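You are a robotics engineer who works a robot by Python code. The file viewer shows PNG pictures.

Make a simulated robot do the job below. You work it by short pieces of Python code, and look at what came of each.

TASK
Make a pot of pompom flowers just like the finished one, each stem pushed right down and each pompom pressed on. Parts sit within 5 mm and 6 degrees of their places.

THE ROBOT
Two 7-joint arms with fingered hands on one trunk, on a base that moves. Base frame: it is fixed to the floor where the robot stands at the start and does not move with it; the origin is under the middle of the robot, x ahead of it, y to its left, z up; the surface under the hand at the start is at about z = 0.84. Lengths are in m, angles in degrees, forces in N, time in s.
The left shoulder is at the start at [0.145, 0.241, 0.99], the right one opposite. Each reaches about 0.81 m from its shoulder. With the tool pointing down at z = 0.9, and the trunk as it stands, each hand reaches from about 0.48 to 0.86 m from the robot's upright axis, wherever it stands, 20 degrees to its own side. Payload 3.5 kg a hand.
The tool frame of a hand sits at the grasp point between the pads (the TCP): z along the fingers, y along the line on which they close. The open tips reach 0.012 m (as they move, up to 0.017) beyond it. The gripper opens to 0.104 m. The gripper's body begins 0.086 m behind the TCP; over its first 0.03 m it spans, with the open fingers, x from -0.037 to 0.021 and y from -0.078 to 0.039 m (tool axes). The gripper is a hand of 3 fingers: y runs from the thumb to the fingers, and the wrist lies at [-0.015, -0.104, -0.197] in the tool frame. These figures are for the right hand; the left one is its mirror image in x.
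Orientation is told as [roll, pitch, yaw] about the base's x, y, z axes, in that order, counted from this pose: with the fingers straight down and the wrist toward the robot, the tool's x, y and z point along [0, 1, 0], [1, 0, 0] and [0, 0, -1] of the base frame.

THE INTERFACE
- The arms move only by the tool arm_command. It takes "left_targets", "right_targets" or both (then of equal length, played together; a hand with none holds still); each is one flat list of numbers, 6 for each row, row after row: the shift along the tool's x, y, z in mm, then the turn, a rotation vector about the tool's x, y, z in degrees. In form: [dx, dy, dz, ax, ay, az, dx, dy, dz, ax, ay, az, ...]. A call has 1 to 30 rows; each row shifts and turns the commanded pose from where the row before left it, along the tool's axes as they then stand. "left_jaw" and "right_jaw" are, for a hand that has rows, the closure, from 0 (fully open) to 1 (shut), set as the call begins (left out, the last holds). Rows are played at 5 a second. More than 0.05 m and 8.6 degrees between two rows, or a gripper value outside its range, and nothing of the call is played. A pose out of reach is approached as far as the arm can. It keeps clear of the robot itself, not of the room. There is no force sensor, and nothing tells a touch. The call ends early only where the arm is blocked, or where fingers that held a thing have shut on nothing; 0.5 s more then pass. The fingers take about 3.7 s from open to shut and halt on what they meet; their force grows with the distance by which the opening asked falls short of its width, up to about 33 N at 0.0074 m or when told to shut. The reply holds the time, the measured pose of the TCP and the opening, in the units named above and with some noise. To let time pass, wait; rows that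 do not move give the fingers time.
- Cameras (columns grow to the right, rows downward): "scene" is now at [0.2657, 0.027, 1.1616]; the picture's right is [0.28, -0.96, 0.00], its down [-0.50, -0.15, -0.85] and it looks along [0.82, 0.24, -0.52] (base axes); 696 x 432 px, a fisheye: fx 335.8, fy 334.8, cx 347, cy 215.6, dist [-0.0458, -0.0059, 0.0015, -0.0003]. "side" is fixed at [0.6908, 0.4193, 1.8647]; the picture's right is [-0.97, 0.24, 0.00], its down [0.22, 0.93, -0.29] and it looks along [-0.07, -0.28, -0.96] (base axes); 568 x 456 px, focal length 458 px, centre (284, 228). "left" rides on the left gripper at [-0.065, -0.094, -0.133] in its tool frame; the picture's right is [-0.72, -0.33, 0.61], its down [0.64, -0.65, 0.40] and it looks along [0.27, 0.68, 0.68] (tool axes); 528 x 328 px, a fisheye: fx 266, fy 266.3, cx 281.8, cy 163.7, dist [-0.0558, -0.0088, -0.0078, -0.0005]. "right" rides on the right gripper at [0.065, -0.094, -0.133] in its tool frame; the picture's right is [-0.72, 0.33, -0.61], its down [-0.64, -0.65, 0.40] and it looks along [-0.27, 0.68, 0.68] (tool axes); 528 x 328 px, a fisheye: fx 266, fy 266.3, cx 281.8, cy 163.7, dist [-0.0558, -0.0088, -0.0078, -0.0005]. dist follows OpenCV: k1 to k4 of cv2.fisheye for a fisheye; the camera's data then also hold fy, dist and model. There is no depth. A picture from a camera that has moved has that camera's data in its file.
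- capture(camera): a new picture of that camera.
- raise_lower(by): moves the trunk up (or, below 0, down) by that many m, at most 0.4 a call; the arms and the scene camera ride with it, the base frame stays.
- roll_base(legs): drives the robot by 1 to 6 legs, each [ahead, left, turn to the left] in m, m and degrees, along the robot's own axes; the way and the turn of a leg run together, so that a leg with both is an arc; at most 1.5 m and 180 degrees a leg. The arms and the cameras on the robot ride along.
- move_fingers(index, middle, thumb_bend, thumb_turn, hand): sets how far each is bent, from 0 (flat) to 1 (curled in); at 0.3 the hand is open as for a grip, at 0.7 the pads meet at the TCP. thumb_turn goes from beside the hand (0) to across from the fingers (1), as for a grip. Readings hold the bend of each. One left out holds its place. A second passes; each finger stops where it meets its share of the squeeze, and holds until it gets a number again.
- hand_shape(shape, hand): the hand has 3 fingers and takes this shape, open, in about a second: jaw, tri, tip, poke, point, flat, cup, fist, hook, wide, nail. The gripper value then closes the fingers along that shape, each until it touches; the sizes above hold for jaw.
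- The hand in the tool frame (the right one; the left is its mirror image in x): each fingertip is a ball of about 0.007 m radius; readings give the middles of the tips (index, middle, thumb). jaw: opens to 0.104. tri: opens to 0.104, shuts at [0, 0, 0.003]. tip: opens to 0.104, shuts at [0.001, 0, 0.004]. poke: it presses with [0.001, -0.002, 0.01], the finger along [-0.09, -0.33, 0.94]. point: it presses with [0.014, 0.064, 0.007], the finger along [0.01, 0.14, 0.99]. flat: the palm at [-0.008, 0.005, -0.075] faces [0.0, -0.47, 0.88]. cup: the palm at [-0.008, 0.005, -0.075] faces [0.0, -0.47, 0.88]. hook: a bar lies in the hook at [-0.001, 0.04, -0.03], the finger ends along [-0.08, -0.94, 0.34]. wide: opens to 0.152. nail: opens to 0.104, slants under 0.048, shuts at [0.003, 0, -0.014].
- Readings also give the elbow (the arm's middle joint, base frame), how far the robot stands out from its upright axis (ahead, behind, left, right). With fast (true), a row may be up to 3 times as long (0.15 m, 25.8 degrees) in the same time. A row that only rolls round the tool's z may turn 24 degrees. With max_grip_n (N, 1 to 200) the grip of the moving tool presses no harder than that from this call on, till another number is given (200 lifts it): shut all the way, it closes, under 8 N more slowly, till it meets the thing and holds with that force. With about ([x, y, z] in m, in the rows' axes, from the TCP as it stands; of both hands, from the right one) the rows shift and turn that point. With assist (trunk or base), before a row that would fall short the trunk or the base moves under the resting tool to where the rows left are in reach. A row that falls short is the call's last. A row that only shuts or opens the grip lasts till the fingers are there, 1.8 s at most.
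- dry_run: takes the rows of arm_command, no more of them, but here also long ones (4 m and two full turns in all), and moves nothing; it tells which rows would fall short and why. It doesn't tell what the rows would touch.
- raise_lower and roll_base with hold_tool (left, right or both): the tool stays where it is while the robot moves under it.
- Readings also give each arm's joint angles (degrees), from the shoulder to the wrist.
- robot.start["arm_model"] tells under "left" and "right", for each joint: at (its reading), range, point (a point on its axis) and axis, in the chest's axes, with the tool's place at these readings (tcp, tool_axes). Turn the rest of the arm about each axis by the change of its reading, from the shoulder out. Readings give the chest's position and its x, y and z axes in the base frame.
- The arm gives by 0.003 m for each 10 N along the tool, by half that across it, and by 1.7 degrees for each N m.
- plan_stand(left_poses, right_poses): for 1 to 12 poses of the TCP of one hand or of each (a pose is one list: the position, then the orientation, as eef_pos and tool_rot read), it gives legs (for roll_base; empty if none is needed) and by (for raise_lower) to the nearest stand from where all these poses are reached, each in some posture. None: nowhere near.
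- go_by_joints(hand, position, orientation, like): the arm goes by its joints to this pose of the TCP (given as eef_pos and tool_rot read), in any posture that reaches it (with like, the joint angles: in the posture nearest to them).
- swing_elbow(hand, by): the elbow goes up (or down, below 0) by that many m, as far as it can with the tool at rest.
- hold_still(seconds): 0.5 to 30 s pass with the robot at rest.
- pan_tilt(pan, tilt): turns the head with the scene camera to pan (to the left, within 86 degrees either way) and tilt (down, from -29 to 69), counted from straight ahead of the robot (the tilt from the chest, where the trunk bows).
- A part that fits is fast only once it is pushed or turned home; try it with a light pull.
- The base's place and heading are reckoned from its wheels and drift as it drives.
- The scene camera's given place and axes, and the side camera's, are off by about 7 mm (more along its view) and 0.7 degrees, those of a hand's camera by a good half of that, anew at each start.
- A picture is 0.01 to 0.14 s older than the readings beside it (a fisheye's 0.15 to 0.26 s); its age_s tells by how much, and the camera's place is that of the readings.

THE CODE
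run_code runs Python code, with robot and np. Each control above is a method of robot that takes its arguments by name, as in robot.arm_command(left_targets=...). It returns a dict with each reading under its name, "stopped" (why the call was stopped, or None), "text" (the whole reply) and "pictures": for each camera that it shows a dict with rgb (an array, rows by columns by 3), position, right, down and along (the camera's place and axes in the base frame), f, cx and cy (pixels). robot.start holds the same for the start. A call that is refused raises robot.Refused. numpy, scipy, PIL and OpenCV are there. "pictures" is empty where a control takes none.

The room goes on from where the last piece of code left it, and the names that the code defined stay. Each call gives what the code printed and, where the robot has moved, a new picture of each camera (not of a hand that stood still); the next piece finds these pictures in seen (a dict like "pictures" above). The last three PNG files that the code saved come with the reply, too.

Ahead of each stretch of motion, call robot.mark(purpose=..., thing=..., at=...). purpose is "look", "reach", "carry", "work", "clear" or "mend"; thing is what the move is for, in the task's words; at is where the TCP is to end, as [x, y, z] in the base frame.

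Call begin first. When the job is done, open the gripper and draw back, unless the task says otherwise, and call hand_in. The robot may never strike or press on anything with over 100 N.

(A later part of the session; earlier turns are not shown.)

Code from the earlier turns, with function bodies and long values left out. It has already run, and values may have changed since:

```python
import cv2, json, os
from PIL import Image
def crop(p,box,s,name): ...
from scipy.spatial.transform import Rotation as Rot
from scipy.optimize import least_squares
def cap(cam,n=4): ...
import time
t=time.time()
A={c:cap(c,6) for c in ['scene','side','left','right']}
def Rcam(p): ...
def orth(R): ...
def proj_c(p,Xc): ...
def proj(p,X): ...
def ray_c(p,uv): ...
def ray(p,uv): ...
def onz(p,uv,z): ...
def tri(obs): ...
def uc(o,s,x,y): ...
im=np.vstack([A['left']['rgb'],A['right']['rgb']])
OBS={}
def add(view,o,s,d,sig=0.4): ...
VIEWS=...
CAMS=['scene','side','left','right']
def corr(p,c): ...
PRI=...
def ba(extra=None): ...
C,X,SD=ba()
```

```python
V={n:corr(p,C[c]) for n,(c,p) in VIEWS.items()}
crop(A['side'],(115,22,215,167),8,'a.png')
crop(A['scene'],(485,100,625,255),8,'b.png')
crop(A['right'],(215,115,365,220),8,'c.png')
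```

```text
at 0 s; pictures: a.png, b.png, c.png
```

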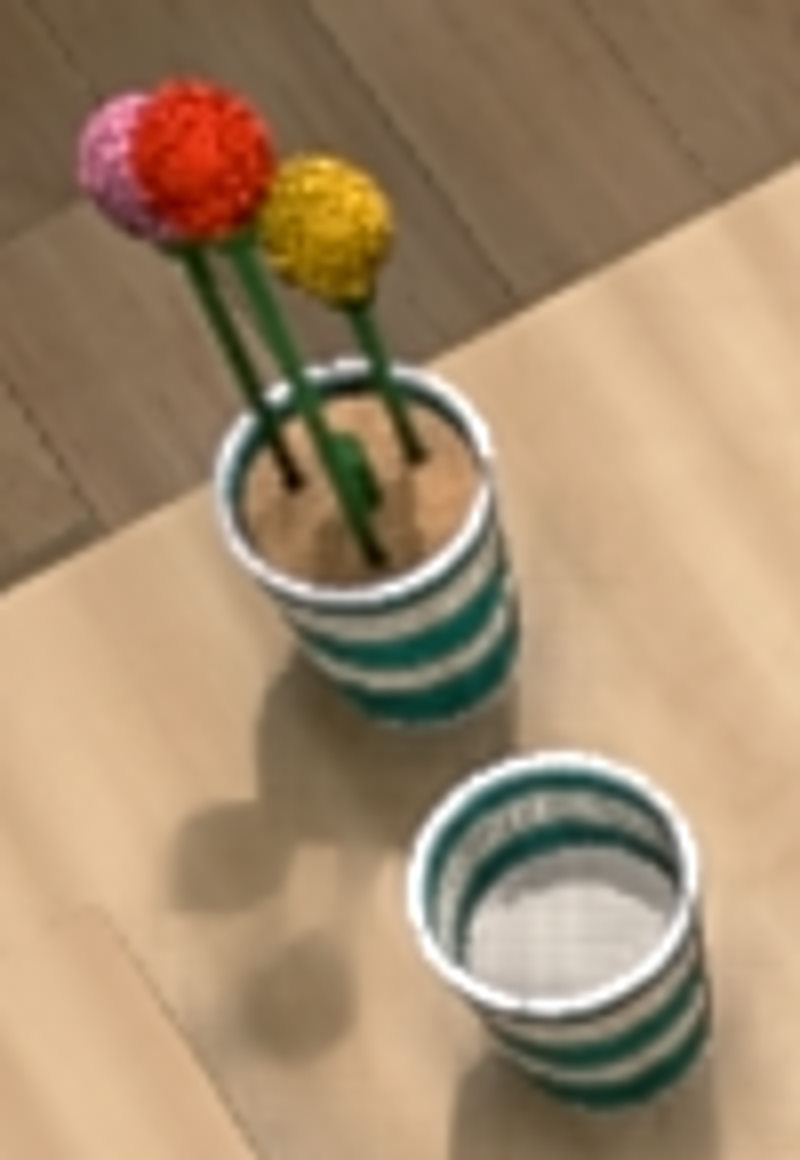

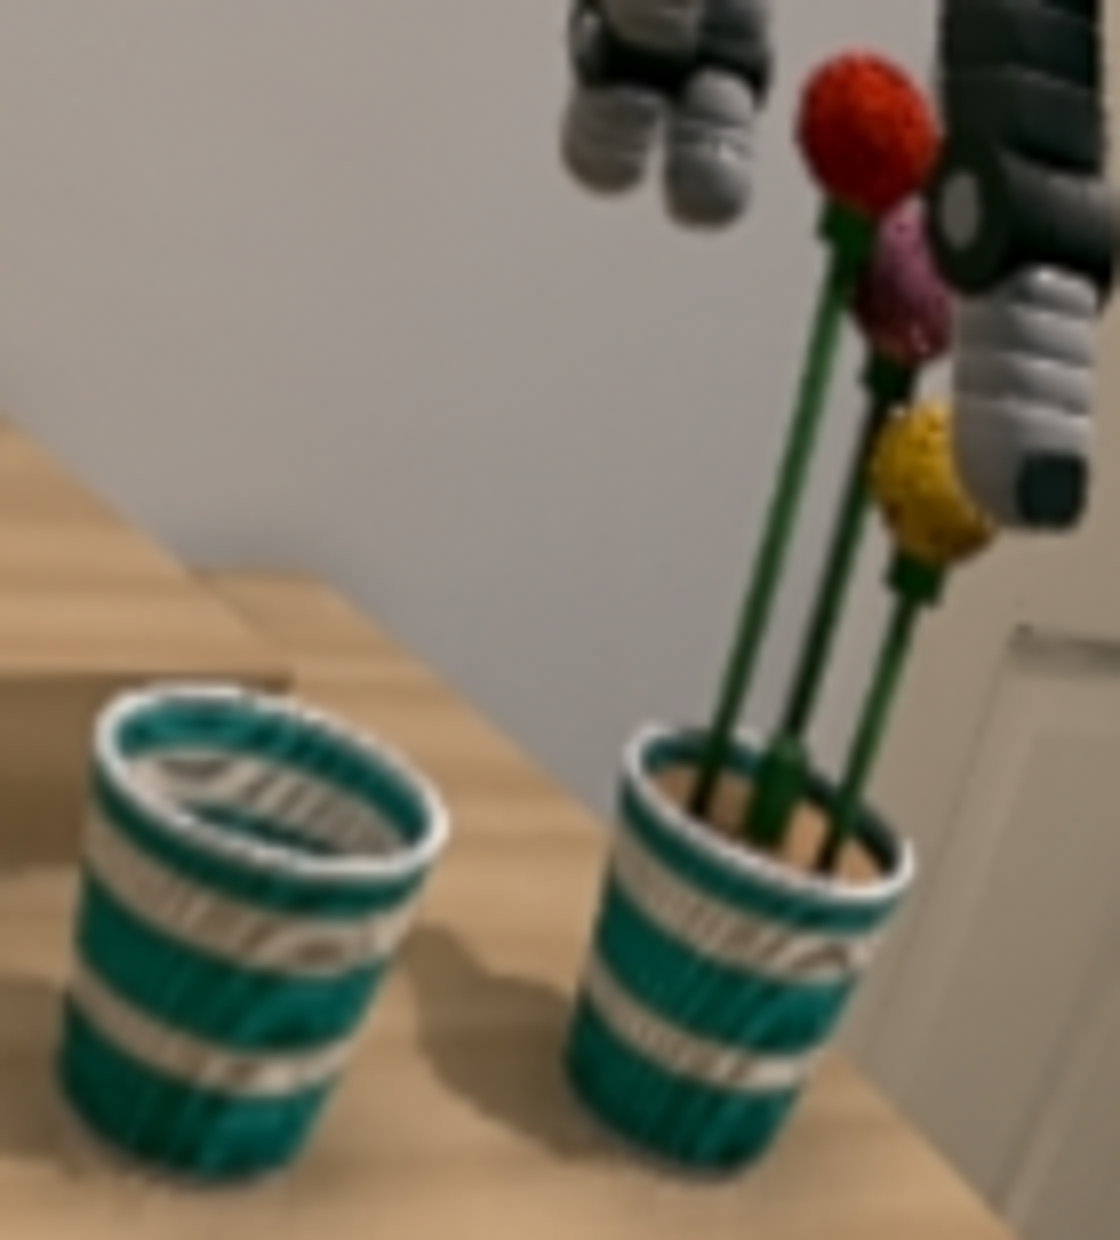

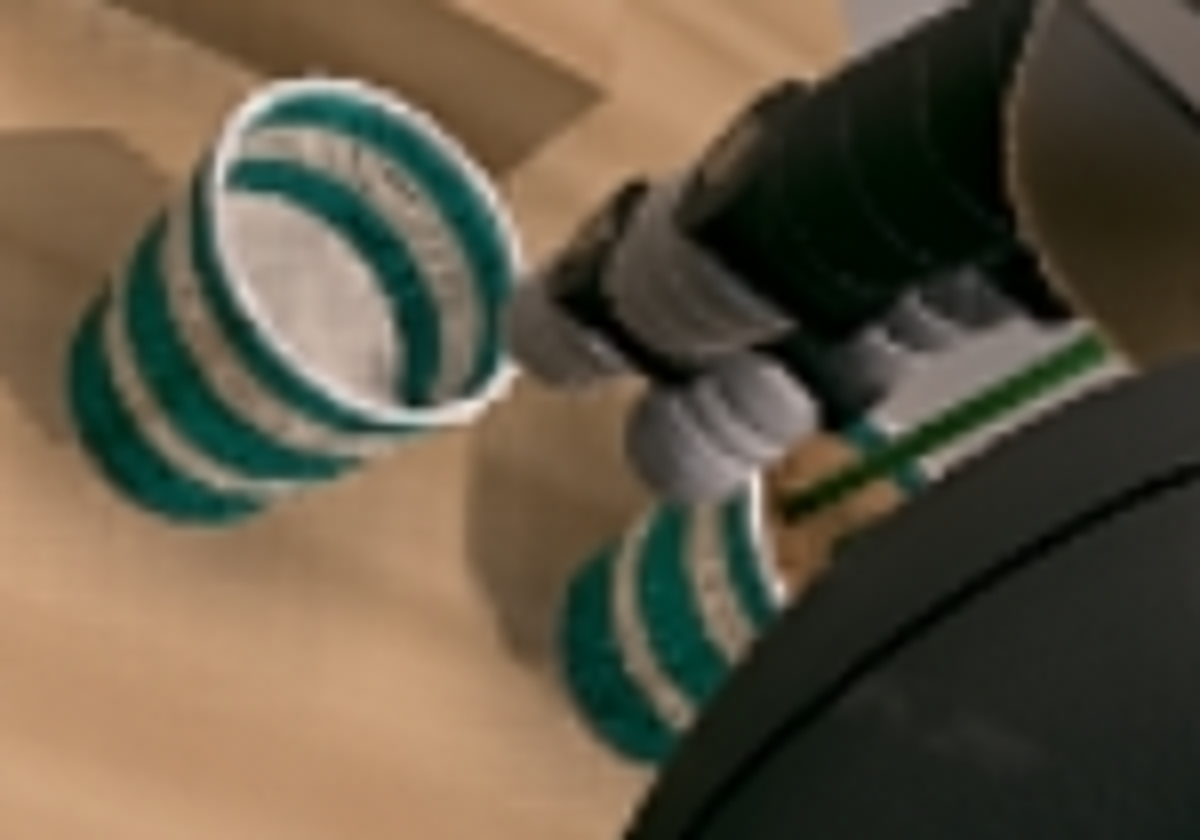

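```python
def circ(c,r,n=360):
    a=np.linspace(0,2*np.pi,n,endpoint=False); return np.array(c)+r*np.stack([np.cos(a),np.sin(a),0*a],1)
def sdist(curve,pts):
    out=[]
    for p in pts:
        i=np.argmin(((curve-p)**2).sum(1)); t=curve[(i+1)%len(curve)]-curve[i-1]; t/=np.linalg.norm(t)
        out.append((p-curve[i])@np.array([-t[1],t[0]]))
    return np.array(out)
def fitcirc(obs,x0):
    s=least_squares(lambda x:np.concatenate([sdist(proj(p,circ(x[:3],x[3])),pts) for p,pts in obs]),x0,x_scale=.001,diff_step=1e-4)
    return s.x,np.sqrt(np.mean(s.fun**2))
def ucs(o,s,L): return np.array([uc(o,s,x,y) for x,y in L])
rimobs={'side0':ucs((115,22),8,[(560,758),(690,880),(550,1006),(417,885),(460,790),(655,790),(655,965),(455,972)]),
 'scene0':ucs((485,100),8,[(104,735),(200,692),(330,725),(438,825),(340,868),(200,830)]),
 'right0':ucs((215,115),8,[(320,86),(218,190),(270,340),(420,416),(505,370),(500,230),(430,135)])}
pot,e=fitcirc([(V[k],v) for k,v in rimobs.items()],[0.77,-0.1,0.93,0.04]); print('pot',pot.round(4),e)
fpot,e=fitcirc([(V['side0'],ucs((115,22),8,[(355,366),(487,470),(350,597),(224,490),(260,405),(455,400),(455,555),(260,567)])),
 (V['scene0'],ucs((485,100),8,[(632,755),(680,730),(905,865),(850,890),(720,848),(860,800)]))],[0.82,-0.27,0.93,0.04]); print('fpot',fpot.round(4),e)
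print('Lb',tri([(V['side0'],uc((115,22),8,377,558)),(V['scene0'],uc((485,100),8,699,811)),(V['right0'],uc((215,115),8,788,512))]))
print('Sb',tri([(V['side0'],uc((115,22),8,416,455)),(V['scene0'],uc((485,100),8,825,870))]))
print('peg',tri([(V['side0'],uc((115,22),8,342,448)),(V['scene0'],uc((485,100),8,786,748))]))
print('yel',tri([(V['side0'],uc((115,22),8,323,227)),(V['scene0'],uc((485,100),8,940,484))]))
print('pink',tri([(V['side0'],uc((115,22),8,150,166)),(V['scene0'],uc((485,100),8,913,285))]))
print('red',tri([(V['side0'],uc((115,22),8,202,158)),(V['scene0'],uc((485,100),8,866,134))]))
for n,uv in dict(L=(377,558),S=(416,455),M=(294,481)).items(): print(n,onz(V['side0'],uc((115,22),8,*uv),0.921).round(4))
plug,e=fitcirc([(V['side0'],ucs((225,195),6,[(125,165),(218,75),(312,165),(218,257)])),(V['right0'],ucs((10,0),6,[(463,690),(580,576),(694,690),(580,799)])),(V['scene0'],ucs((160,110),4,[(739,530),(933,538),(835,591)]))],[.663,.103,.877,.035]); print('plug',plug.round(4),e)
for k in ['h1','h2','h3']:
    d=X[k]-(X['h1']+X['h2']+X['h3'])/3; print(k,np.hypot(*d[:2]),np.degrees(np.arctan2(d[1],d[0])))
def ang(p,a,b): 
    r=ray(p,[a,b]); return np.arccos(r[0]@r[1])
def wid(p,a,b,Xp): return ang(p,a,b)*np.linalg.norm(Xp-p['position'])
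print('pom d',wid(V['side0'],uc((225,195),6,605,738),uc((225,195),6,703,738),X['red']),wid(V['scene0'],uc((160,110),4,436,602),uc((160,110),4,537,602),X['pink']))
print('peg d',wid(V['scene0'],uc((160,110),4,820,500),uc((160,110),4,856,500),X['peg']))
print('stem d',wid(V['scene0'],uc((160,110),4,522,330),uc((160,110),4,540,330),X['Stop']))
print('collar d',wid(V['scene0'],uc((160,110),4,470,660),uc((160,110),4,513,660),X['pink']))
print('rack bottom',tri([(V['scene0'],uc((160,110),4,609,503)),(V['right0'],uc((10,0),6,461,478)),(V['left0'],uc((270,80),5,578,311))]))
```

```text
pot [ 0.7878 -0.1311  0.9272  0.0391] 0.41148708586841437
fpot [ 0.8237 -0.275   0.9272  0.0391] 0.18203187240484867
Lb (array([ 0.82100326, -0.25289194,  0.9216503 ]), [array([ 0.47, -0.56]), array([-0.57,  0.88]), array([ 0.7 , -0.79])])
Sb (array([ 0.80544208, -0.28523569,  0.92170031]), [array([ 0.01, -0.47]), array([-0.43,  0.11])])
peg (array([ 0.8237201 , -0.2744848 ,  0.94295646]), [array([-0.01,  0.26]), array([ 0.24, -0.07])])
yel (array([ 0.8069598 , -0.28723732,  1.01968541]), [array([-0.02,  0.15]), array([ 0.14, -0.05])])
pink (array([ 0.84317428, -0.28655446,  1.05535062]), [array([-0.  ,  0.01]), array([ 0.01, -0.  ])])
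red (array([ 0.82362679, -0.25522794,  1.08983447]), [array([-0.03,  0.24]), array([ 0.24, -0.1 ])])
L [ 0.8224 -0.2521  0.921 ]
S [ 0.8058 -0.2845  0.921 ]
M [ 0.8424 -0.2837  0.921 ]
plug [0.6624 0.1032 0.8778 0.0353] 0.18817048137273604
h1 0.020981006094235928 -111.51939304182807
h2 0.021046024566743333 8.340921718571815
h3 0.021057941593258897 128.56386199666775
pom d 0.03451089013038735 0.03499203700983817
peg d 0.012697085204165104
stem d 0.006950199934531174
collar d 0.014870348858325522
rack bottom (array([0.69597325, 0.20459975, 0.84873826]), [array([ 0.15, -0.21]), array([ 0.17, -0.05]), array([0.15, 0.46])])
at 0 s; pictures: none, as the robot has not moved
```

```python
n_t=np.array([np.cos(np.radians(20.6)),np.sin(np.radians(20.6))]); n_w=np.array([-n_t[1],n_t[0]])
for nm,uv,z in [('wall base',(450,346),0),('wall base',(516,295),0),('base front',(371,208),0.15),('base',(385,175),0.15),('base',(430,276),0.15)]:
    P=onz(V['side0'],uv,z); print(nm,P.round(3),'along table normal',(P[:2]@n_t).round(3),'wall normal',(P[:2]@n_w).round(3))
print('table edge',X['t1'][:2]@n_t,X['t2'][:2]@n_t,'left end',X['t2'][:2]@n_w)
# unwrap the pots
def unwrap(p,c,a0=100,a1=260):
    a=np.radians(np.arange(a0,a1,0.25)); z=np.linspace(0.927,0.838,300)
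    r=0.030+(z-0.838)/0.089*0.009
    Pn=np.stack([c[0]+r[:,None]*np.cos(a),c[1]+r[:,None]*np.sin(a),z[:,None]+0*a],-1)
    uv=proj(p,Pn.reshape(-1,3)).reshape(len(z),len(a),2).astype(np.float32)
    return cv2.remap(p['rgb'],uv[...,0],uv[...,1],cv2.INTER_CUBIC)
Image.fromarray(np.vstack([np.hstack([unwrap(V['scene0'],pot),unwrap(V['side0'],pot,20,180)]),np.hstack([unwrap(V['scene0'],fpot),unwrap(V['side0'],fpot,20,180)])])).save('a.png')
R0=np.array([[0,1,0],[1,0,0],[0,0,-1]],float).T
def rpy2R(r): return Rot.from_euler('xyz',r,degrees=True).as_matrix()@R0
def R2rpy(R): return Rot.from_matrix(R@R0.T).as_euler('xyz',degrees=True)
def sideL(psi,pitch=0):
    a,b=np.radians([psi,pitch]); z=np.array([np.cos(a)*np.cos(b),np.sin(a)*np.cos(b),-np.sin(b)]); y=np.array([-np.sin(a),np.cos(a),0]); return np.stack([np.cross(y,z),y,z],1)
def pose(p,R): return [float(v) for v in list(p)+list(R2rpy(R))]
L=[pose([0.669,0.374,0.95],sideL(-20)),pose([0.703,0.237,0.945],sideL(-30)),pose([0.806,-0.141,0.98],sideL(-55)),pose([0.557,0.346,0.876],rpy2R([0,0,0])),pose([0.787,-0.11,1.11],rpy2R([0,0,-40])),pose([0.806,-0.141,1.08],rpy2R([0,0,-40]))]
Rr=[pose([0.663,0.103,0.895],rpy2R([0,0,40])),pose([0.788,-0.131,0.98],rpy2R([0,0,4]))]
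print(np.round(L,2))
print(robot.plan_stand(left_poses=L,right_poses=Rr))
print(robot.plan_stand(left_poses=L[:3],right_poses=Rr))
print(robot.dry_run(right_targets=[220,100,210,0,0,-40]))
print([m for m in dir(robot) if not m.startswith('_')])
```

```text
wall base [0.023 0.49  0.   ] along table normal 0.194 wall normal 0.451
wall base [-0.306  0.36   0.   ] along table normal -0.16 wall normal 0.445
base front [ 0.206 -0.09   0.15 ] along table normal 0.161 wall normal -0.157
base [ 0.111 -0.213  0.15 ] along table normal 0.029 wall normal -0.239
base [0.065 0.223 0.15 ] along table normal 0.139 wall normal 0.186
table edge 0.4694193361422809 0.4688343163805205 left end 0.4288821791778352
[[  0.67   0.37   0.95 -90.     0.    70.  ]
 [  0.7    0.24   0.94 -90.     0.    60.  ]
 [  0.81  -0.14   0.98 -90.     0.    35.  ]
 [  0.56   0.35   0.88   0.     0.     0.  ]
 [  0.79  -0.11   1.11   0.     0.   -40.  ]
 [  0.81  -0.14   1.08   0.     0.   -40.  ]]
{'stopped': None, 'text': 'legs: [[0.3, -0.15, 0.0]]\nby: 0.1', 'legs': [[0.3, -0.15, 0.0]], 'by': 0.1, 'pictures': {}}
{'stopped': None, 'text': 'legs: [[0.15, 0.0, 0.0]]\nby: 0.1', 'legs': [[0.15, 0.0, 0.0]], 'by': 0.1, 'pictures': {}}
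{'stopped': None, 'text': 'every row is in reach\nright fingertips at the last pose, as now bent (base frame): [[0.704, 0.144, 0.895], [0.716, 0.132, 0.894], [0.618, 0.065, 0.896]]', 'every row is in reach': '', 'right fingertips at the last pose, as now bent (base frame)': [[0.704, 0.144, 0.895], [0.716, 0.132, 0.894], [0.618, 0.065, 0.896]], 'pictures': {}}
['Refused', 'start']
at 0 s; pictures: scene, side, a.png
```

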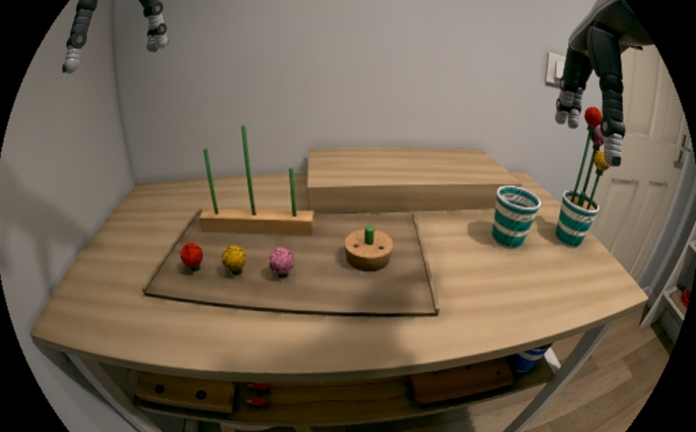

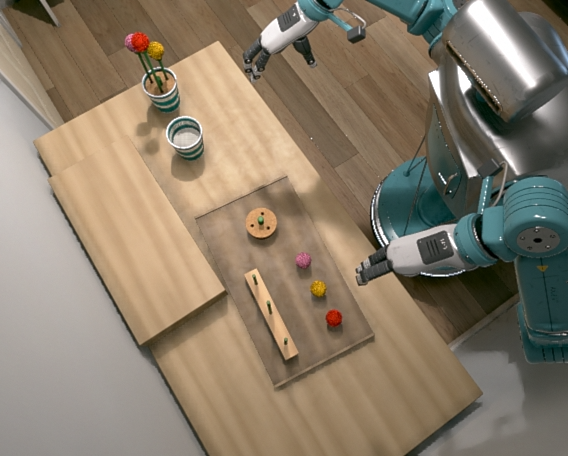

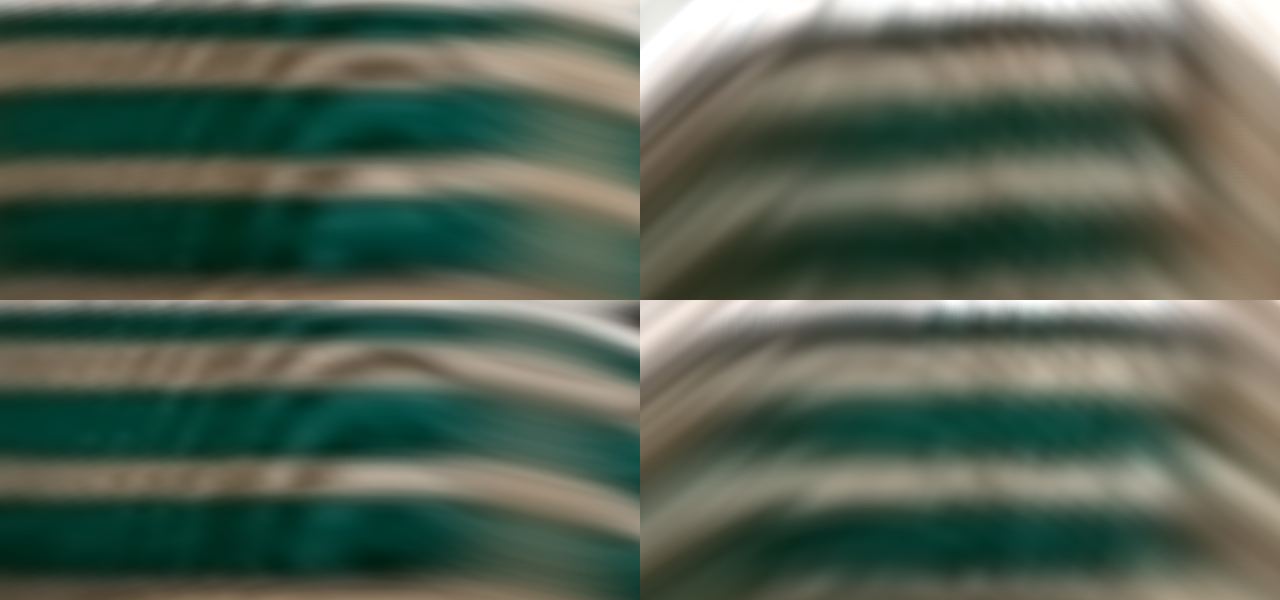

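```python
AM=robot.start['arm_model']
def fk(h,q):
    m=AM[h]; R=np.eye(3); t=np.zeros(3); pts=[]; ax=[]
    for i in range(7):
        a=np.array(m['axis'][i]); a=a/np.linalg.norm(a); p=np.array(m['point'][i])
        pts.append(R@p+t); ax.append(R@a)
        Ri=Rot.from_rotvec(a*np.radians(q[i]-m['at'][i])).as_matrix()
        t=R@(p-Ri@p)+t; R=R@Ri
    return R@np.array(m['tcp'])+t, R@orth(np.array(m['tool_axes']).T), np.array(pts), np.array(ax)
def ik(h,q,p,R,chest,it=12):
    cp,cR=chest; p=cR.T@(p-cp); R=cR.T@R; q=np.array(q,float); rg=np.array(AM[h]['range'])
    for _ in range(it):
        t,Rt,pts,ax=fk(h,q)
        e=np.r_[p-t,0.3*Rot.from_matrix(R@Rt.T).as_rotvec()]
        if np.linalg.norm(e)<1e-4: break
        J=np.vstack([np.cross(ax,t-pts).T,0.3*ax.T])
        dq=J.T@np.linalg.solve(J@J.T+1e-4*np.eye(6),e)
        q=np.clip(q+np.degrees(dq),rg[:,0],rg[:,1])
    t,Rt,pts,ax=fk(h,q)
    return q,np.linalg.norm(e),cp+pts@cR.T
def interp(p0,Ra,p1,Rb,n):
    rv=Rot.from_matrix(Ra.T@Rb).as_rotvec()
    return [(p0+(p1-p0)*s,Ra@Rot.from_rotvec(rv*s).as_matrix()) for s in np.arange(1,n+1)/n]
def simpath(h,q,way,chest):
    t,Rt,_,_=fk(h,q); p=chest[0]+chest[1]@t; R=chest[1]@Rt
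    for nm,p1,R1 in way:
        p1=np.array(p1); em=0; zmin=9; wmax=-9; j6=999
        for pp,RR in interp(p,R,p1,R1,12):
            q,e,pts=ik(h,q,pp,RR,chest); em=max(em,e); zmin=min(zmin,pts[3,2]); wmax=max(wmax,pts[3,:2]@n_w); j6=min(j6,abs(q[5]))
        print('%-8s'%nm,q.round(0),'err %.3f'%em,'elbow',pts[3].round(2),'wrist',pts[5].round(2),'zmin %.2f wall %.2f j6min %.0f'%(zmin,wmax,j6))
        p,R=p1,R1
    return q
def mkchest(bx,by,hd,z,bow):
    Rz=Rot.from_euler('z',hd,degrees=True).as_matrix()
    return np.array([bx,by,z])+Rz@[0.361*np.sin(np.radians(bow)),0,0],Rz@Rot.from_euler('y',bow,degrees=True).as_matrix()
wayL=[('M pick',[.669,.374,.96],sideL(-5)),('M put',[.806,-.141,1.0],sideL(-45)),('S pick',[.703,.237,.945],sideL(-15)),('S put',[.77,-.142,.99],sideL(-40)),('L pick',[.686,.305,.96],sideL(-10)),('L put',[.787,-.11,1.0],sideL(-50)),
 ('y pick',[.574,.278,.876],sideL(-80,105)),('y put',[.77,-.142,1.04],sideL(-140,105)),('p pick',[.591,.209,.876],sideL(-90,105)),('p put',[.806,-.141,1.08],sideL(-110,105)),('r pick',[.557,.346,.876],sideL(-70,105)),('r put',[.787,-.11,1.115],sideL(-130,105))]
wayR=[('plug',[.663,.103,.896],rpy2R([0,0,70])),('pot',[.788,-.131,.99],rpy2R([0,0,34])),('obs',[.695,-.262,.96],rpy2R([0,0,50]))]
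for st in [(0.18,-0.1,0,0.997,20.6),(0.24,-0.12,0,1.1,10),(0.24,-0.15,0,1.15,5),(0.2,-0.12,-15,1.1,10)]:
    ch=mkchest(*st); print(st,'front gap',0.469-0.24-np.array(st[:2])@n_t)
    simpath('left',AM['left']['at'],wayL,ch); simpath('right',AM['right']['at'],wayR,ch)
```

```text
S pick   [ 58.  90. -56. 144. -15. -92. 172.] err 0.160 elbow [0.35 0.44 0.98] wrist [0.53 0.23 0.92] zmin 0.92 wall 0.29 j6min 92
S put    [  79.    6.  -67.  123.  -26. -100.  148.] err 0.136 elbow [0.59 0.15 0.84] wrist [ 0.55 -0.1   0.97] zmin 0.82 wall 0.27 j6min 96
L pick   [ 110.  106. -103.  144.  -12.  -78.  172.] err 0.179 elbow [0.27 0.44 0.98] wrist [0.5  0.29 0.94] zmin 0.83 wall 0.32 j6min 78
L put    [ 97.  26. -78. 129.  -6. -88. 168.] err 0.162 elbow [0.6  0.25 0.93] wrist [ 0.58 -0.03  0.98] zmin 0.93 wall 0.31 j6min 82
y pick   [119.  97. -72. 144.  74. -98.  56.] err 0.065 elbow [0.31 0.44 1.  ] wrist [0.5  0.26 1.09] zmin 0.95 wall 0.30 j6min 80
y put    [131.   7. -69.  80.  79. -88.  19.] err 0.054 elbow [0.61 0.15 1.11] wrist [ 0.67 -0.09  1.23] zmin 1.01 wall 0.28 j6min 88
p pick   [ 118.   82.  -70.  144.   75. -101.   64.] err 0.077 elbow [0.4  0.43 1.01] wrist [0.53 0.2  1.09] zmin 1.01 wall 0.27 j6min 90
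p put    [140.  -7. -73.  53.  71. -97.  32.] err 0.045 elbow [0.58 0.08 1.14] wrist [ 0.7  -0.14  1.27] zmin 1.02 wall 0.23 j6min 97
r pick   [118. 109. -73. 144.  71. -96.  50.] err 0.030 elbow [0.26 0.44 0.99] wrist [0.48 0.29 1.08] zmin 0.99 wall 0.32 j6min 96
r put    [139.   4. -66.  63.  78. -96.  16.] err 0.028 elbow [0.59 0.13 1.15] wrist [ 0.68 -0.07  1.31] zmin 1.00 wall 0.31 j6min 96
plug     [110. -10. -69.  82.  73. -76.  20.] err 0.000 elbow [ 0.62 -0.26  1.  ] wrist [ 0.64 -0.    1.09] zmin 1.00 wall -0.46 j6min 76
pot      [117.  20. -61.  89.  75. -91.  33.] err 0.000 elbow [ 0.61 -0.42  1.04] wrist [ 0.71 -0.2   1.19] zmin 1.00 wall -0.48 j6min 78
obs      [106.  49. -48. 116.  93. -90.  17.] err 0.000 elbow [ 0.54 -0.55  0.99] wrist [ 0.64 -0.35  1.16] zmin 0.99 wall -0.62 j6min 90
(0.24, -0.12, 0, 1.1, 10) front gap 0.04656670923121062
M pick   [ 153.  147. -147.  137.  -24.  -40.  153.] err 0.055 elbow [0.19 0.3  0.89] wrist [0.47 0.29 0.95] zmin 0.89 wall 0.30 j6min 40
M put    [151. -23. 147. 144. 164.  80. 125.] err 0.914 elbow [0.52 0.02 1.3 ] wrist [0.55 0.19 1.08] zmin 0.86 wall 0.21 j6min 44
S pick   [134.  40. 147. 144. 161. 115.  66.] err 0.290 elbow [0.52 0.33 1.2 ] wrist [0.42 0.27 0.94] zmin 1.20 wall 0.12 j6min 82
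S put    [170. 147. 134. 144. 142.  68. -69.] err 0.393 elbow [0.25 0.27 0.84] wrist [0.41 0.04 0.89] zmin 0.84 wall 0.24 j6min 64
L pick   [170.  81. 147. 142. 143.  91.  35.] err 0.350 elbow [0.36 0.42 1.12] wrist [0.46 0.24 0.94] zmin 0.84 wall 0.28 j6min 65
L put    [170. 147. 146. 144. 164.  65. -71.] err 0.385 elbow [0.26 0.27 0.84] wrist [0.44 0.07 0.9 ] zmin 0.84 wall 0.28 j6min 61
y pick   [141. -21. 132. 144. 142.  59.  33.] err 0.369 elbow [0.55 0.03 1.27] wrist [0.53 0.24 1.08] zmin 0.84 wall 0.27 j6min 48
y put    [170. -23. 147. 124. 103.  50.  81.] err 0.375 elbow [0.44 0.02 1.35] wrist [0.61 0.19 1.22] zmin 1.31 wall -0.14 j6min 38
p pick   [154. -23. 147. 144. 149.  51.  25.] err 0.365 elbow [0.51 0.02 1.31] wrist [0.55 0.19 1.1 ] zmin 1.31 wall -0.14 j6min 40
p put    [170. -23. 147. 113.  74.  38. 137.] err 0.405 elbow [0.44 0.02 1.35] wrist [0.65 0.18 1.26] zmin 1.33 wall -0.14 j6min 28
r pick   [144.  -3. 127. 144. 142.  51.  26.] err 0.389 elbow [0.55 0.13 1.29] wrist [0.49 0.29 1.07] zmin 1.29 wall -0.08 j6min 24
r put    [170. -23. 147. 106.  80.  52. 107.] err 0.292 elbow [0.44 0.02 1.35] wrist [0.66 0.17 1.29] zmin 1.31 wall -0.11 j6min 31
plug     [ 91. -11. -81.  80.  67. -64.  22.] err 0.000 elbow [ 0.61 -0.28  1.06] wrist [ 0.64 -0.    1.09] zmin 1.06 wall -0.47 j6min 64
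pot      [100.  22. -72.  97.  68. -79.  39.] err 0.000 elbow [ 0.61 -0.45  1.1 ] wrist [ 0.71 -0.2   1.19] zmin 1.06 wall -0.49 j6min 65
obs      [ 91.  54. -66. 124.  83. -72.  19.] err 0.000 elbow [ 0.52 -0.59  1.08] wrist [ 0.64 -0.35  1.16] zmin 1.08 wall -0.65 j6min 72
(0.24, -0.15, 0, 1.15, 5) front gap 0.057121958683351653
M pick   [ 156.  147. -147.  123.  -30.  -30.  154.] err 0.077 elbow [0.19 0.27 0.92] wrist [0.46 0.31 0.98] zmin 0.92 wall 0.28 j6min 30
M put    [ 33.  15. -51. 110. 141.  56. -30.] err 0.979 elbow [0.45 0.14 0.89] wrist [ 0.59 -0.08  0.98] zmin 0.89 wall 0.18 j6min 34
S pick   [-15.  59. -15. 128. 130.  62.   9.] err 0.000 elbow [0.26 0.35 0.99] wrist [0.49 0.19 0.93] zmin 0.89 wall 0.23 j6min 57
S put    [ 26.  12. -53. 114. 132.  62. -30.] err 0.000 elbow [0.42 0.13 0.88] wrist [ 0.55 -0.1   0.97] zmin 0.87 wall 0.22 j6min 62
L pick   [-32.  69.   0. 127. 134.  65.  19.] err 0.000 elbow [0.25 0.37 1.05] wrist [0.47 0.24 0.94] zmin 0.87 wall 0.26 j6min 63
L put    [ 32.  25. -50. 117. 147.  51. -28.] err 0.000 elbow [0.43 0.2  0.9 ] wrist [ 0.58 -0.03  0.98] zmin 0.90 wall 0.25 j6min 51
y pick   [ 170.  147. -147.  144.  164.  109. -172.] err 0.518 elbow [0.25 0.27 0.91] wrist [0.46 0.24 1.09] zmin 0.91 wall 0.28 j6min 55
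y put    [  56.  -13.  -19.  106.  164.  110. -172.] err 0.718 elbow [0.53 0.01 0.99] wrist [ 0.65 -0.06  1.23] zmin 0.91 wall 0.23 j6min 110
p pick   [  -3.   19.   15.  144.  164.  105. -172.] err 0.253 elbow [0.28 0.2  0.86] wrist [0.49 0.17 1.05] zmin 0.86 wall 0.08 j6min 105
p put    [  70.  -21.  -19.   81.  164.  111. -172.] err 0.177 elbow [ 0.56 -0.03  1.06] wrist [ 0.69 -0.14  1.27] zmin 0.86 wall 0.06 j6min 111
r pick   [  -5.   19.   41.  144.  164.  103. -172.] err 0.234 elbow [0.26 0.21 0.87] wrist [0.44 0.25 1.08] zmin 0.87 wall 0.10 j6min 103
r put    [  70.  -16.  -12.   95.  164.  115. -172.] err 0.276 elbow [0.56 0.   1.05] wrist [ 0.67 -0.06  1.31] zmin 0.87 wall 0.09 j6min 108
plug     [ 83. -18. -86.  62.  69. -55.  12.] err 0.000 elbow [ 0.56 -0.27  1.09] wrist [ 0.64 -0.    1.09] zmin 1.09 wall -0.45 j6min 55
pot      [ 93.  17. -80.  87.  65. -70.  38.] err 0.000 elbow [ 0.59 -0.45  1.14] wrist [ 0.71 -0.2   1.19] zmin 1.10 wall -0.47 j6min 57
obs      [ 86.  48. -77. 118.  75. -63.  20.] err 0.000 elbow [ 0.51 -0.6   1.12] wrist [ 0.64 -0.35  1.16] zmin 1.12 wall -0.64 j6min 63
(0.2, -0.12, -15, 1.1, 10) front gap 0.08400909066076953
M pick   [ 132.  147. -132.  135.  -33.  -39.  172.] err 0.090 elbow [0.2  0.32 0.95] wrist [0.48 0.28 0.96] zmin 0.90 wall 0.24 j6min 34
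M put    [ 56.  37. -65. 125. -29. -83. 165.] err 0.172 elbow [0.57 0.2  0.93] wrist [ 0.59 -0.08  0.98] zmin 0.93 wall 0.23 j6min 44
S pick   [-39.  36.  24. 143. -43. -53. 172.] err 0.020 elbow [0.24 0.31 0.92] wrist [0.49 0.19 0.93] zmin 0.92 wall 0.21 j6min 53
S put    [ 26.  13. -38. 128. -47. -71. 137.] err 0.028 elbow [0.45 0.11 0.82] wrist [ 0.55 -0.1   0.97] zmin 0.81 wall 0.20 j6min 57
L pick   [-45.  31.  39. 141. -36. -46. 172.] err 0.051 elbow [0.2  0.31 0.94] wrist [0.47 0.24 0.94] zmin 0.81 wall 0.22 j6min 46
L put    [ 27.  29. -32. 132. -27. -63. 141.] err 0.042 elbow [0.48 0.19 0.85] wrist [ 0.58 -0.03  0.98] zmin 0.85 wall 0.22 j6min 49
y pick   [-66.  48.  74. 144.  45. -80.  43.] err 0.109 elbow [0.23 0.37 1.04] wrist [0.49 0.27 1.06] zmin 0.87 wall 0.26 j6min 62
y put    [-57. 143.  87. 104.  79. -72.  31.] err 0.096 elbow [0.61 0.18 1.19] wrist [ 0.67 -0.09  1.23] zmin 1.05 wall 0.26 j6min 72
p pick   [-66.  59.  71. 144.  43. -83.  51.] err 0.126 elbow [0.29 0.39 1.06] wrist [0.52 0.23 1.06] zmin 1.06 wall 0.26 j6min 74
p put    [-54. 147.  87.  89.  75. -90.  52.] err 0.113 elbow [0.61 0.16 1.21] wrist [ 0.72 -0.09  1.28] zmin 1.07 wall 0.24 j6min 89
r pick   [-61.  40.  76. 144.  47. -81.  36.] err 0.057 elbow [0.21 0.35 1.02] wrist [0.47 0.28 1.07] zmin 1.02 wall 0.26 j6min 81
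r put    [-51. 144.  92.  95.  83. -83.  30.] err 0.056 elbow [0.6  0.18 1.22] wrist [ 0.68 -0.07  1.31] zmin 1.03 wall 0.26 j6min 83
plug     [ 95. -23. -83.  48.  83. -57.  -5.] err 0.134 elbow [ 0.51 -0.3   1.07] wrist [ 0.69 -0.09  1.09] zmin 1.07 wall -0.46 j6min 57
pot      [109.  -5. -84.  61.  84. -63.  19.] err 0.099 elbow [ 0.52 -0.4   1.14] wrist [ 0.71 -0.2   1.19] zmin 1.09 wall -0.46 j6min 56
obs      [102.  28. -82.  97.  90. -62.   5.] err 0.000 elbow [ 0.46 -0.56  1.11] wrist [ 0.64 -0.35  1.16] zmin 1.11 wall -0.57 j6min 62
at 0 s; pictures: none, as the robot has not moved
```

```python
def ik_el(h,q0,p,R,chest,sw):
    # sw: elbow swivel, 0 = straight out to the side, + = up
    cp,cR=chest; pc=cR.T@(np.array(p)-cp); Rc=cR.T@R
    def f(q):
        t,Rt,pts,ax=fk(h,q); P=pts@cR.T; u=P[5]-P[1]; u/=np.linalg.norm(u)
        o=np.cross([0,0,1],u)*(1 if h=='left' else -1); o/=np.linalg.norm(o); up=np.array([0,0,1])-u[2]*u; up/=np.linalg.norm(up)
        e=P[3]-P[1]
        return np.r_[pc-t,0.3*Rot.from_matrix(Rc@Rt.T).as_rotvec(),0.1*(np.arctan2(e@up,e@o)-np.radians(sw))]
    s=least_squares(f,q0,max_nfev=40); q=(s.x+180)%360-180
    pts=cp+fk(h,q)[2]@cR.T; rg=np.array(AM[h]['range'])
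    return q,np.linalg.norm(s.fun),pts,np.minimum(q-rg[:,0],rg[:,1]-q).min()
wayL=[('M pick',[.669,.374,.96],sideL(0)),('M put',[.806,-.141,1.0],sideL(-40)),('S pick',[.703,.237,.945],sideL(-10)),('S put',[.77,-.142,.99],sideL(-35)),('L put',[.787,-.11,1.0],sideL(-50)),
 ('y pick',[.574,.278,.876],sideL(-90,105)),('y put',[.77,-.142,1.04],sideL(-140,105)),('r put',[.787,-.11,1.115],sideL(-130,105))]
for st in [(0.2,-0.21,0,1.1,10),(0.13,-0.2,0,0.997,20.6)]:
    ch=mkchest(*st); print(st)
    for nm,p,R in wayL:
        for sw in (-40,-10,20):
            q0=[20,50,-30,100,130,50,0] if nm[0] in 'MSL' else [110,40,-60,100,80,-90,30]
            q,e,pts,mg=ik_el('left',q0,p,R,ch,sw); print('%-7s'%nm,sw,q.round(0),'%.3f'%e,pts[3].round(2),'margin %.0f'%mg)
```

```text
(0.2, -0.21, 0, 1.1, 10)
M pick  -40 [-15.  37.  34. 120. 163.  36. -32.] 0.000 [0.2  0.22 0.88] margin 1
M pick  -10 [-35.  58.  32. 120. 149.  47.   5.] 0.000 [0.19 0.29 0.98] margin 15
M pick  20 [  97.  103. -120.  120.  146.   62.   32.] 0.000 [0.24 0.33 1.08] margin 18
M put   -40 [ 50.  27. -56. 118. 152.  69. -25.] 0.000 [0.48 0.14 0.89] margin 12
M put   -10 [ 77.  35. -87. 118. 159.  80.   0.] 0.000 [0.53 0.18 1.  ] margin 5
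M put   20 [ 106.   29. -119.  118.  170.   87.   26.] 0.000 [0.56 0.15 1.11] margin -6
S pick  -40 [-11.  38.  13. 129. 150.  45. -25.] 0.000 [0.22 0.22 0.87] margin 14
S pick  -10 [-17.  63.   3. 129. 143.  60.   4.] 0.000 [0.25 0.3  0.96] margin 15
S pick  20 [ 57.  88. -86. 129. 145.  77.  29.] 0.000 [0.31 0.33 1.07] margin 15
S put   -40 [ 49.  26. -62. 123. 144.  80. -23.] 0.000 [0.47 0.14 0.88] margin 20
S put   -10 [ 77.  32. -92. 123. 156.  94.   1.] 0.000 [0.53 0.16 0.99] margin 8
S put   20 [ 105.   24. -121.  123.  173.  101.   27.] 0.000 [0.57 0.13 1.1 ] margin -9
L put   -40 [ 41.  36. -44. 124. 162.  52. -31.] 0.000 [0.43 0.19 0.89] margin 2
L put   -10 [ 72.  48. -81. 124. 158.  62.  -0.] 0.000 [0.48 0.24 0.99] margin 6
L put   20 [ 107.   43. -123.  124.  159.   72.   27.] 0.000 [0.52 0.22 1.11] margin 5
y pick  -40 [ 169.  131. -137.  133.   49.  -90.    2.] 0.000 [0.24 0.27 0.92] margin 1
y pick  -10 [ 129.  114. -117.  133.   55.  -68.   20.] 0.000 [0.2  0.32 1.04] margin 11
y pick  20 [ 59. 113. -66. 133.  54. -45.  40.] 0.000 [0.22 0.32 1.17] margin 11
y put   -40 [ 87.  17. -44.  96.  55. -98.   3.] 0.000 [0.57 0.1  1.05] margin 17
y put   -10 [107.  28. -73.  96.  75. -78.  13.] 0.000 [0.56 0.15 1.14] margin 37
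y put   20 [ 131.   29. -106.   96.   93.  -55.   16.] 0.000 [0.52 0.15 1.23] margin 39
r put   -40 [  98.   16.  -43.   85.   55. -105.    6.] 0.000 [0.58 0.09 1.11] margin 10
r put   -10 [116.  27. -72.  85.  78. -85.  14.] 0.000 [0.55 0.14 1.18] margin 30
r put   20 [ 138.   27. -105.   85.   99.  -64.   15.] 0.000 [0.51 0.14 1.26] margin 32
(0.13, -0.2, 0, 0.997, 20.6)
M pick  -40 [  -0.   48.   41.  128. -178.   53.  -42.] 0.000 [0.23 0.28 0.81] margin -14
M pick  -10 [-37.  66.  57. 128. 173.  55.  -7.] 0.000 [0.2  0.33 0.92] margin -9
M pick  20 [-108.   69.  110.  128.  166.   60.   25.] 0.000 [0.22 0.33 1.05] margin -42
M put   -40 [ 75.  22. -51. 120. 166.  79. -35.] 0.000 [0.52 0.13 0.84] margin -2
M put   -10 [100.  33. -79. 120. 176.  83.  -9.] 0.000 [0.54 0.18 0.95] margin -12
M put   20 [ 129.   30. -112.  120. -174.   83.   18.] 0.000 [0.54 0.17 1.07] margin -10
S pick  -40 [ 11.  48.  17. 139. 171.  63. -37.] 0.000 [0.27 0.27 0.79] margin -7
S pick  -10 [ -7.  74.  20. 139. 166.  69.  -6.] 0.000 [0.26 0.33 0.91] margin -2
S pick  20 [-155.   78.  154.  139.  166.   76.   23.] 0.000 [0.3  0.34 1.04] margin -89
S put   -40 [ 73.  20. -55. 126. 158.  91. -35.] 0.000 [0.52 0.12 0.82] margin 6
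S put   -10 [ 99.  29. -82. 126. 172.  98.  -8.] 0.000 [0.55 0.16 0.94] margin -8
S put   20 [ 128.   26. -111.  126. -172.   98.   20.] 0.000 [0.55 0.15 1.07] margin -8
L put   -40 [ 69.  33. -42. 127. 180.  66. -40.] 0.000 [0.49 0.19 0.83] margin -16
L put   -10 [ 97.  46. -76. 127. 179.  66. -10.] 0.000 [0.5  0.24 0.94] margin -15
L put   20 [ 134.   43. -117.  127.  179.   67.   20.] 0.000 [0.5  0.23 1.07] margin -15
y pick  -40 [-168.  115. -135.  132.   64. -103.   12.] 0.000 [0.28 0.32 0.88] margin -102
y pick  -10 [114. 106. -74. 132.  74. -76.  22.] 0.000 [0.22 0.34 0.99] margin 12
y pick  20 [ 59. 123. -38. 132.  81. -49.  28.] 0.000 [0.2  0.3  1.12] margin 12
y put   -40 [ 114.   10.  -42.   79.   60. -103.   -1.] 0.000 [0.57 0.08 1.03] margin 12
y put   -10 [130.  21. -70.  79.  83. -85.   6.] 0.000 [0.55 0.12 1.09] margin 30
y put   20 [ 149.   22. -101.   79.  107.  -65.    4.] 0.000 [0.51 0.13 1.17] margin 21
r put   -40 [ 127.    7.  -42.   61.   57. -106.   -3.] 0.000 [0.56 0.06 1.1 ] margin 9
r put   -10 [139.  15. -70.  61.  83. -91.   3.] 0.000 [0.53 0.09 1.14] margin 24
r put   20 [ 154.   16. -101.   61.  109.  -76.    1.] 0.000 [0.5  0.1  1.19] margin 16
at 0 s; pictures: none, as the robot has not moved
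```

```python
wayL=[('M pick',[.669,.374,.96],sideL(10)),('M put',[.806,-.141,1.0],sideL(-45)),('S pick',[.703,.237,.945],sideL(-10)),('S put',[.77,-.142,.99],sideL(-40)),('L put',[.787,-.11,1.0],sideL(-55)),
 ('y pick',[.574,.278,.876],sideL(-95,105)),('r pick',[.557,.346,.876],sideL(-85,105)),('y put',[.77,-.142,1.04],sideL(-140,105)),('r put',[.787,-.11,1.115],sideL(-130,105))]
for st in [(0.23,-0.15,0,1.25,0),(0.21,-0.17,0,1.2,3)]:
    ch=mkchest(*st); print(st,'front gap',0.469-0.24-np.array(st[:2])@n_t)
    for nm,p,R in wayL:
        for sw in (-60,-40,-20):
            q0=[30,30,-30,100,-30,-50,140] if nm[0] in 'MSL' else [60,40,-40,100,60,-80,20]
            q,e,pts,mg=ik_el('left',q0,p,R,ch,sw); print('%-7s'%nm,sw,q.round(0),'%.3f'%e,pts[3].round(2),'margin %.0f'%mg)
print(robot.plan_stand(left_poses=[pose(p,R) for _,p,R in wayL],right_poses=[pose(p,R) for _,p,R in wayR])['text'])
```

```text
(0.23, -0.15, 0, 1.25, 0) front gap 0.06648255404074138
M pick  -60 [-12.  18.  12. 100. -69. -39. 178.] 0.000 [0.22 0.19 0.97] margin -6
M pick  -40 [ -14.   33.   -1.  100.  -63.  -54. -173.] 0.000 [0.22 0.25 1.  ] margin -1
M pick  -20 [ -11.   47.  -17.  100.  -55.  -67. -164.] 0.000 [0.24 0.31 1.04] margin 8
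M put   -60 [ 24.  10. -48.  86. -59. -39. 171.] 0.000 [0.39 0.12 0.98] margin 1
M put   -40 [  36.   17.  -66.   86.  -53.  -51. -178.] 0.000 [0.43 0.15 1.02] margin -6
M put   -20 [  49.   20.  -86.   86.  -45.  -61. -166.] 0.000 [0.47 0.17 1.06] margin 6
S pick  -60 [ -13.   19.   -2.  103.  -75.  -33. -177.] 0.000 [0.21 0.19 0.97] margin -5
S pick  -40 [ -10.   34.  -16.  103.  -69.  -48. -169.] 0.000 [0.23 0.25 0.99] margin 3
S pick  -20 [  -2.   47.  -35.  103.  -61.  -63. -161.] 0.000 [0.27 0.3  1.03] margin 11
S put   -60 [ 21.  10. -54.  91. -62. -51. 173.] 0.000 [0.38 0.12 0.98] margin -1
S put   -40 [  34.   17.  -72.   91.  -54.  -63. -177.] 0.000 [0.42 0.15 1.01] margin -5
S put   -20 [  48.   19.  -91.   91.  -44.  -74. -167.] 0.000 [0.47 0.16 1.05] margin 5
L put   -60 [ 18.  16. -39.  93. -48. -22. 161.] 0.000 [0.36 0.16 0.98] margin 11
L put   -40 [  29.   25.  -57.   93.  -53.  -33. -179.] 0.000 [0.4  0.2  1.01] margin -7
L put   -20 [  44.   31.  -79.   93.  -51.  -45. -164.] 0.000 [0.44 0.22 1.06] margin 8
y pick  -60 [-14.  21.  23. 124.  22. -76. -17.] 0.000 [0.21 0.21 0.97] margin 20
y pick  -40 [-21.  37.  15. 124.  25. -69.   1.] 0.000 [0.19 0.28 1.02] margin 20
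y pick  -20 [-26.  54.   8. 124.  26. -61.  19.] 0.000 [0.2  0.34 1.08] margin 20
r pick  -60 [-14.  21.  32. 119.  23. -76. -17.] 0.000 [0.21 0.21 0.98] margin 25
r pick  -40 [-23.  36.  25. 119.  27. -68.   0.] 0.000 [0.18 0.28 1.02] margin 25
r pick  -20 [-32.  51.  20. 119.  28. -60.  18.] 0.000 [0.18 0.33 1.08] margin 25
y put   -60 [ 53.   2. -37.  87.  27. -88. -10.] 0.000 [0.51 0.08 1.09] margin 25
y put   -40 [ 63.  11. -54.  87.  40. -80.   2.] 0.000 [0.52 0.12 1.13] margin 34
y put   -20 [ 75.  17. -71.  87.  52. -70.  12.] 0.000 [0.54 0.15 1.18] margin 40
r put   -60 [ 62.   1. -34.  85.  26. -98.  -4.] 0.000 [0.53 0.08 1.13] margin 17
r put   -40 [ 71.  11. -50.  85.  41. -90.   8.] 0.000 [0.54 0.13 1.17] margin 25
r put   -20 [ 83.  18. -68.  85.  54. -79.  17.] 0.000 [0.54 0.16 1.22] margin 36
(0.21, -0.17, 0, 1.2, 3) front gap 0.09224057772361491
M pick  -60 [ -9.  20.  17. 108. -54. -39. 163.] 0.000 [0.22 0.18 0.92] margin 9
M pick  -40 [-12.  35.   6. 108. -52. -53. 177.] 0.000 [0.21 0.25 0.96] margin -5
M pick  -20 [ -12.   51.   -7.  108.  -48.  -65. -171.] 0.000 [0.23 0.3  1.  ] margin 1
M put   -60 [ 28.  12. -44.  96. -45. -41. 156.] 0.000 [0.39 0.12 0.94] margin 16
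M put   -40 [ 40.  21. -62.  96. -43. -52. 172.] 0.000 [0.43 0.16 0.97] margin 0
M put   -20 [  55.   26.  -82.   96.  -38.  -62. -174.] 0.000 [0.47 0.17 1.03] margin -2
S pick  -60 [-10.  20.   4. 111. -56. -31. 164.] 0.000 [0.21 0.18 0.92] margin 8
S pick  -40 [-10.  36.  -8. 111. -57. -46. 179.] 0.000 [0.22 0.24 0.95] margin -7
S pick  -20 [  -4.   51.  -25.  111.  -54.  -60. -169.] 0.000 [0.25 0.3  1.  ] margin 3
S put   -60 [ 25.  13. -50. 102. -52. -52. 161.] 0.000 [0.38 0.12 0.93] margin 11
S put   -40 [ 38.  21. -67. 102. -47. -64. 173.] 0.000 [0.42 0.15 0.97] margin -1
S put   -20 [  54.   24.  -87.  102.  -39.  -75. -174.] 0.000 [0.47 0.17 1.02] margin -2
L put   -60 [ 22.  18. -34. 102. -26. -26. 139.] 0.000 [0.36 0.15 0.93] margin 33
L put   -40 [ 33.  29. -52. 102. -38. -34. 167.] 0.000 [0.4  0.2  0.97] margin 5
L put   -20 [  49.   36.  -74.  102.  -41.  -45. -174.] 0.000 [0.44 0.23 1.02] margin -2
y pick  -60 [ -7.  25.  28. 127.  28. -85. -17.] 0.000 [0.23 0.21 0.93] margin 17
y pick  -40 [-16.  41.  23. 127.  33. -76.  -1.] 0.000 [0.2  0.28 0.98] margin 17
y pick  -20 [-25.  57.  20. 127.  36. -65.  15.] 0.000 [0.2  0.33 1.05] margin 17
r pick  -60 [ -8.  27.  36. 121.  28. -84. -17.] 0.000 [0.22 0.22 0.94] margin 23
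r pick  -40 [-19.  40.  32. 121.  34. -75.  -1.] 0.000 [0.19 0.28 0.99] margin 23
r pick  -20 [-32.  55.  30. 121.  37. -64.  14.] 0.000 [0.18 0.33 1.05] margin 23
y put   -60 [ 61.   3. -34.  89.  31. -95. -10.] 0.000 [0.52 0.07 1.06] margin 20
y put   -40 [ 70.  13. -50.  89.  45. -86.   1.] 0.000 [0.53 0.12 1.1 ] margin 29
y put   -20 [ 83.  20. -68.  89.  57. -74.  10.] 0.000 [0.54 0.15 1.16] margin 41
r put   -60 [  72.    2.  -31.   84.   29. -102.   -5.] 0.000 [0.54 0.07 1.11] margin 13
r put   -40 [ 80.  12. -47.  84.  45. -94.   6.] 0.000 [0.54 0.11 1.15] margin 21
r put   -20 [ 91.  19. -65.  84.  60. -83.  14.] 0.000 [0.54 0.14 1.2 ] margin 32
legs: [[0.375, -0.075, 0.0]]
by: 0.3
at 0 s; pictures: scene, side
```

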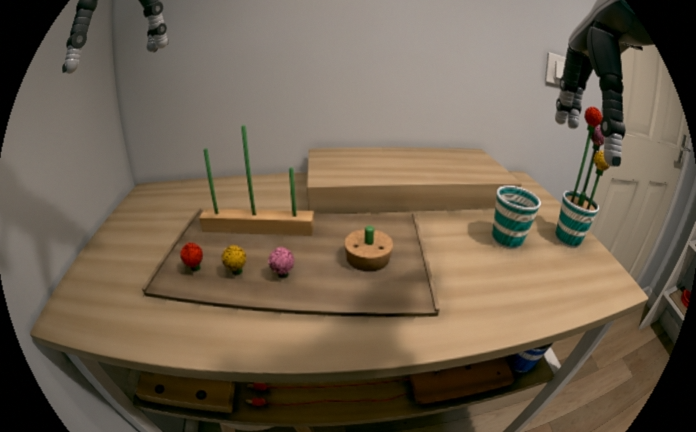

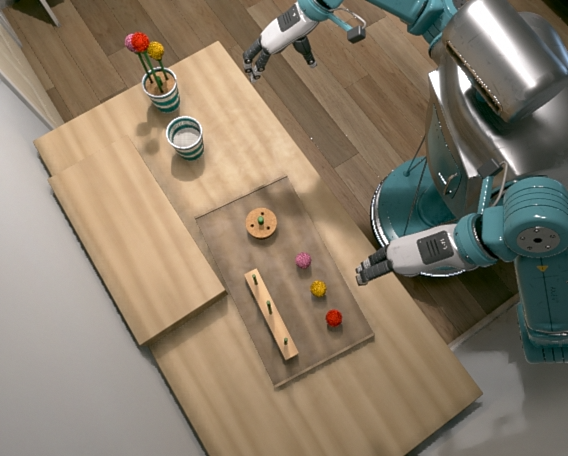

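```python
crop(A['side'],(360,0,568,290),4,'a.png')
def sym(pa,pb):
    s=least_squares(lambda x:np.r_[proj(V['side0'],[x[0],-x[1],x[2]])[0]-pa,proj(V['side0'],[x[0],x[1],x[2]])[0]-pb],[0.25,0.15,1.0]); return s.x.round(3),s.fun.round(1)
print(sym((430,73),(469,178)))
for z in (0.6,0.7,0.8,0.84): print(z,onz(V['side0'],(426,155),z).round(3),onz(V['side0'],(459,218),z).round(3))
```

```text
(array([0.21 , 0.134, 0.959]), array([-0.4,  0.2,  0.4, -0.1]))
0.6 [ 0.122 -0.082  0.6  ] [0.092 0.132 0.6  ]
0.7 [ 0.167 -0.042  0.7  ] [0.139 0.155 0.7  ]
0.8 [ 0.212 -0.002  0.8  ] [0.186 0.178 0.8  ]
0.84 [0.23  0.014 0.84 ] [0.205 0.187 0.84 ]
at 0 s; pictures: a.png
```

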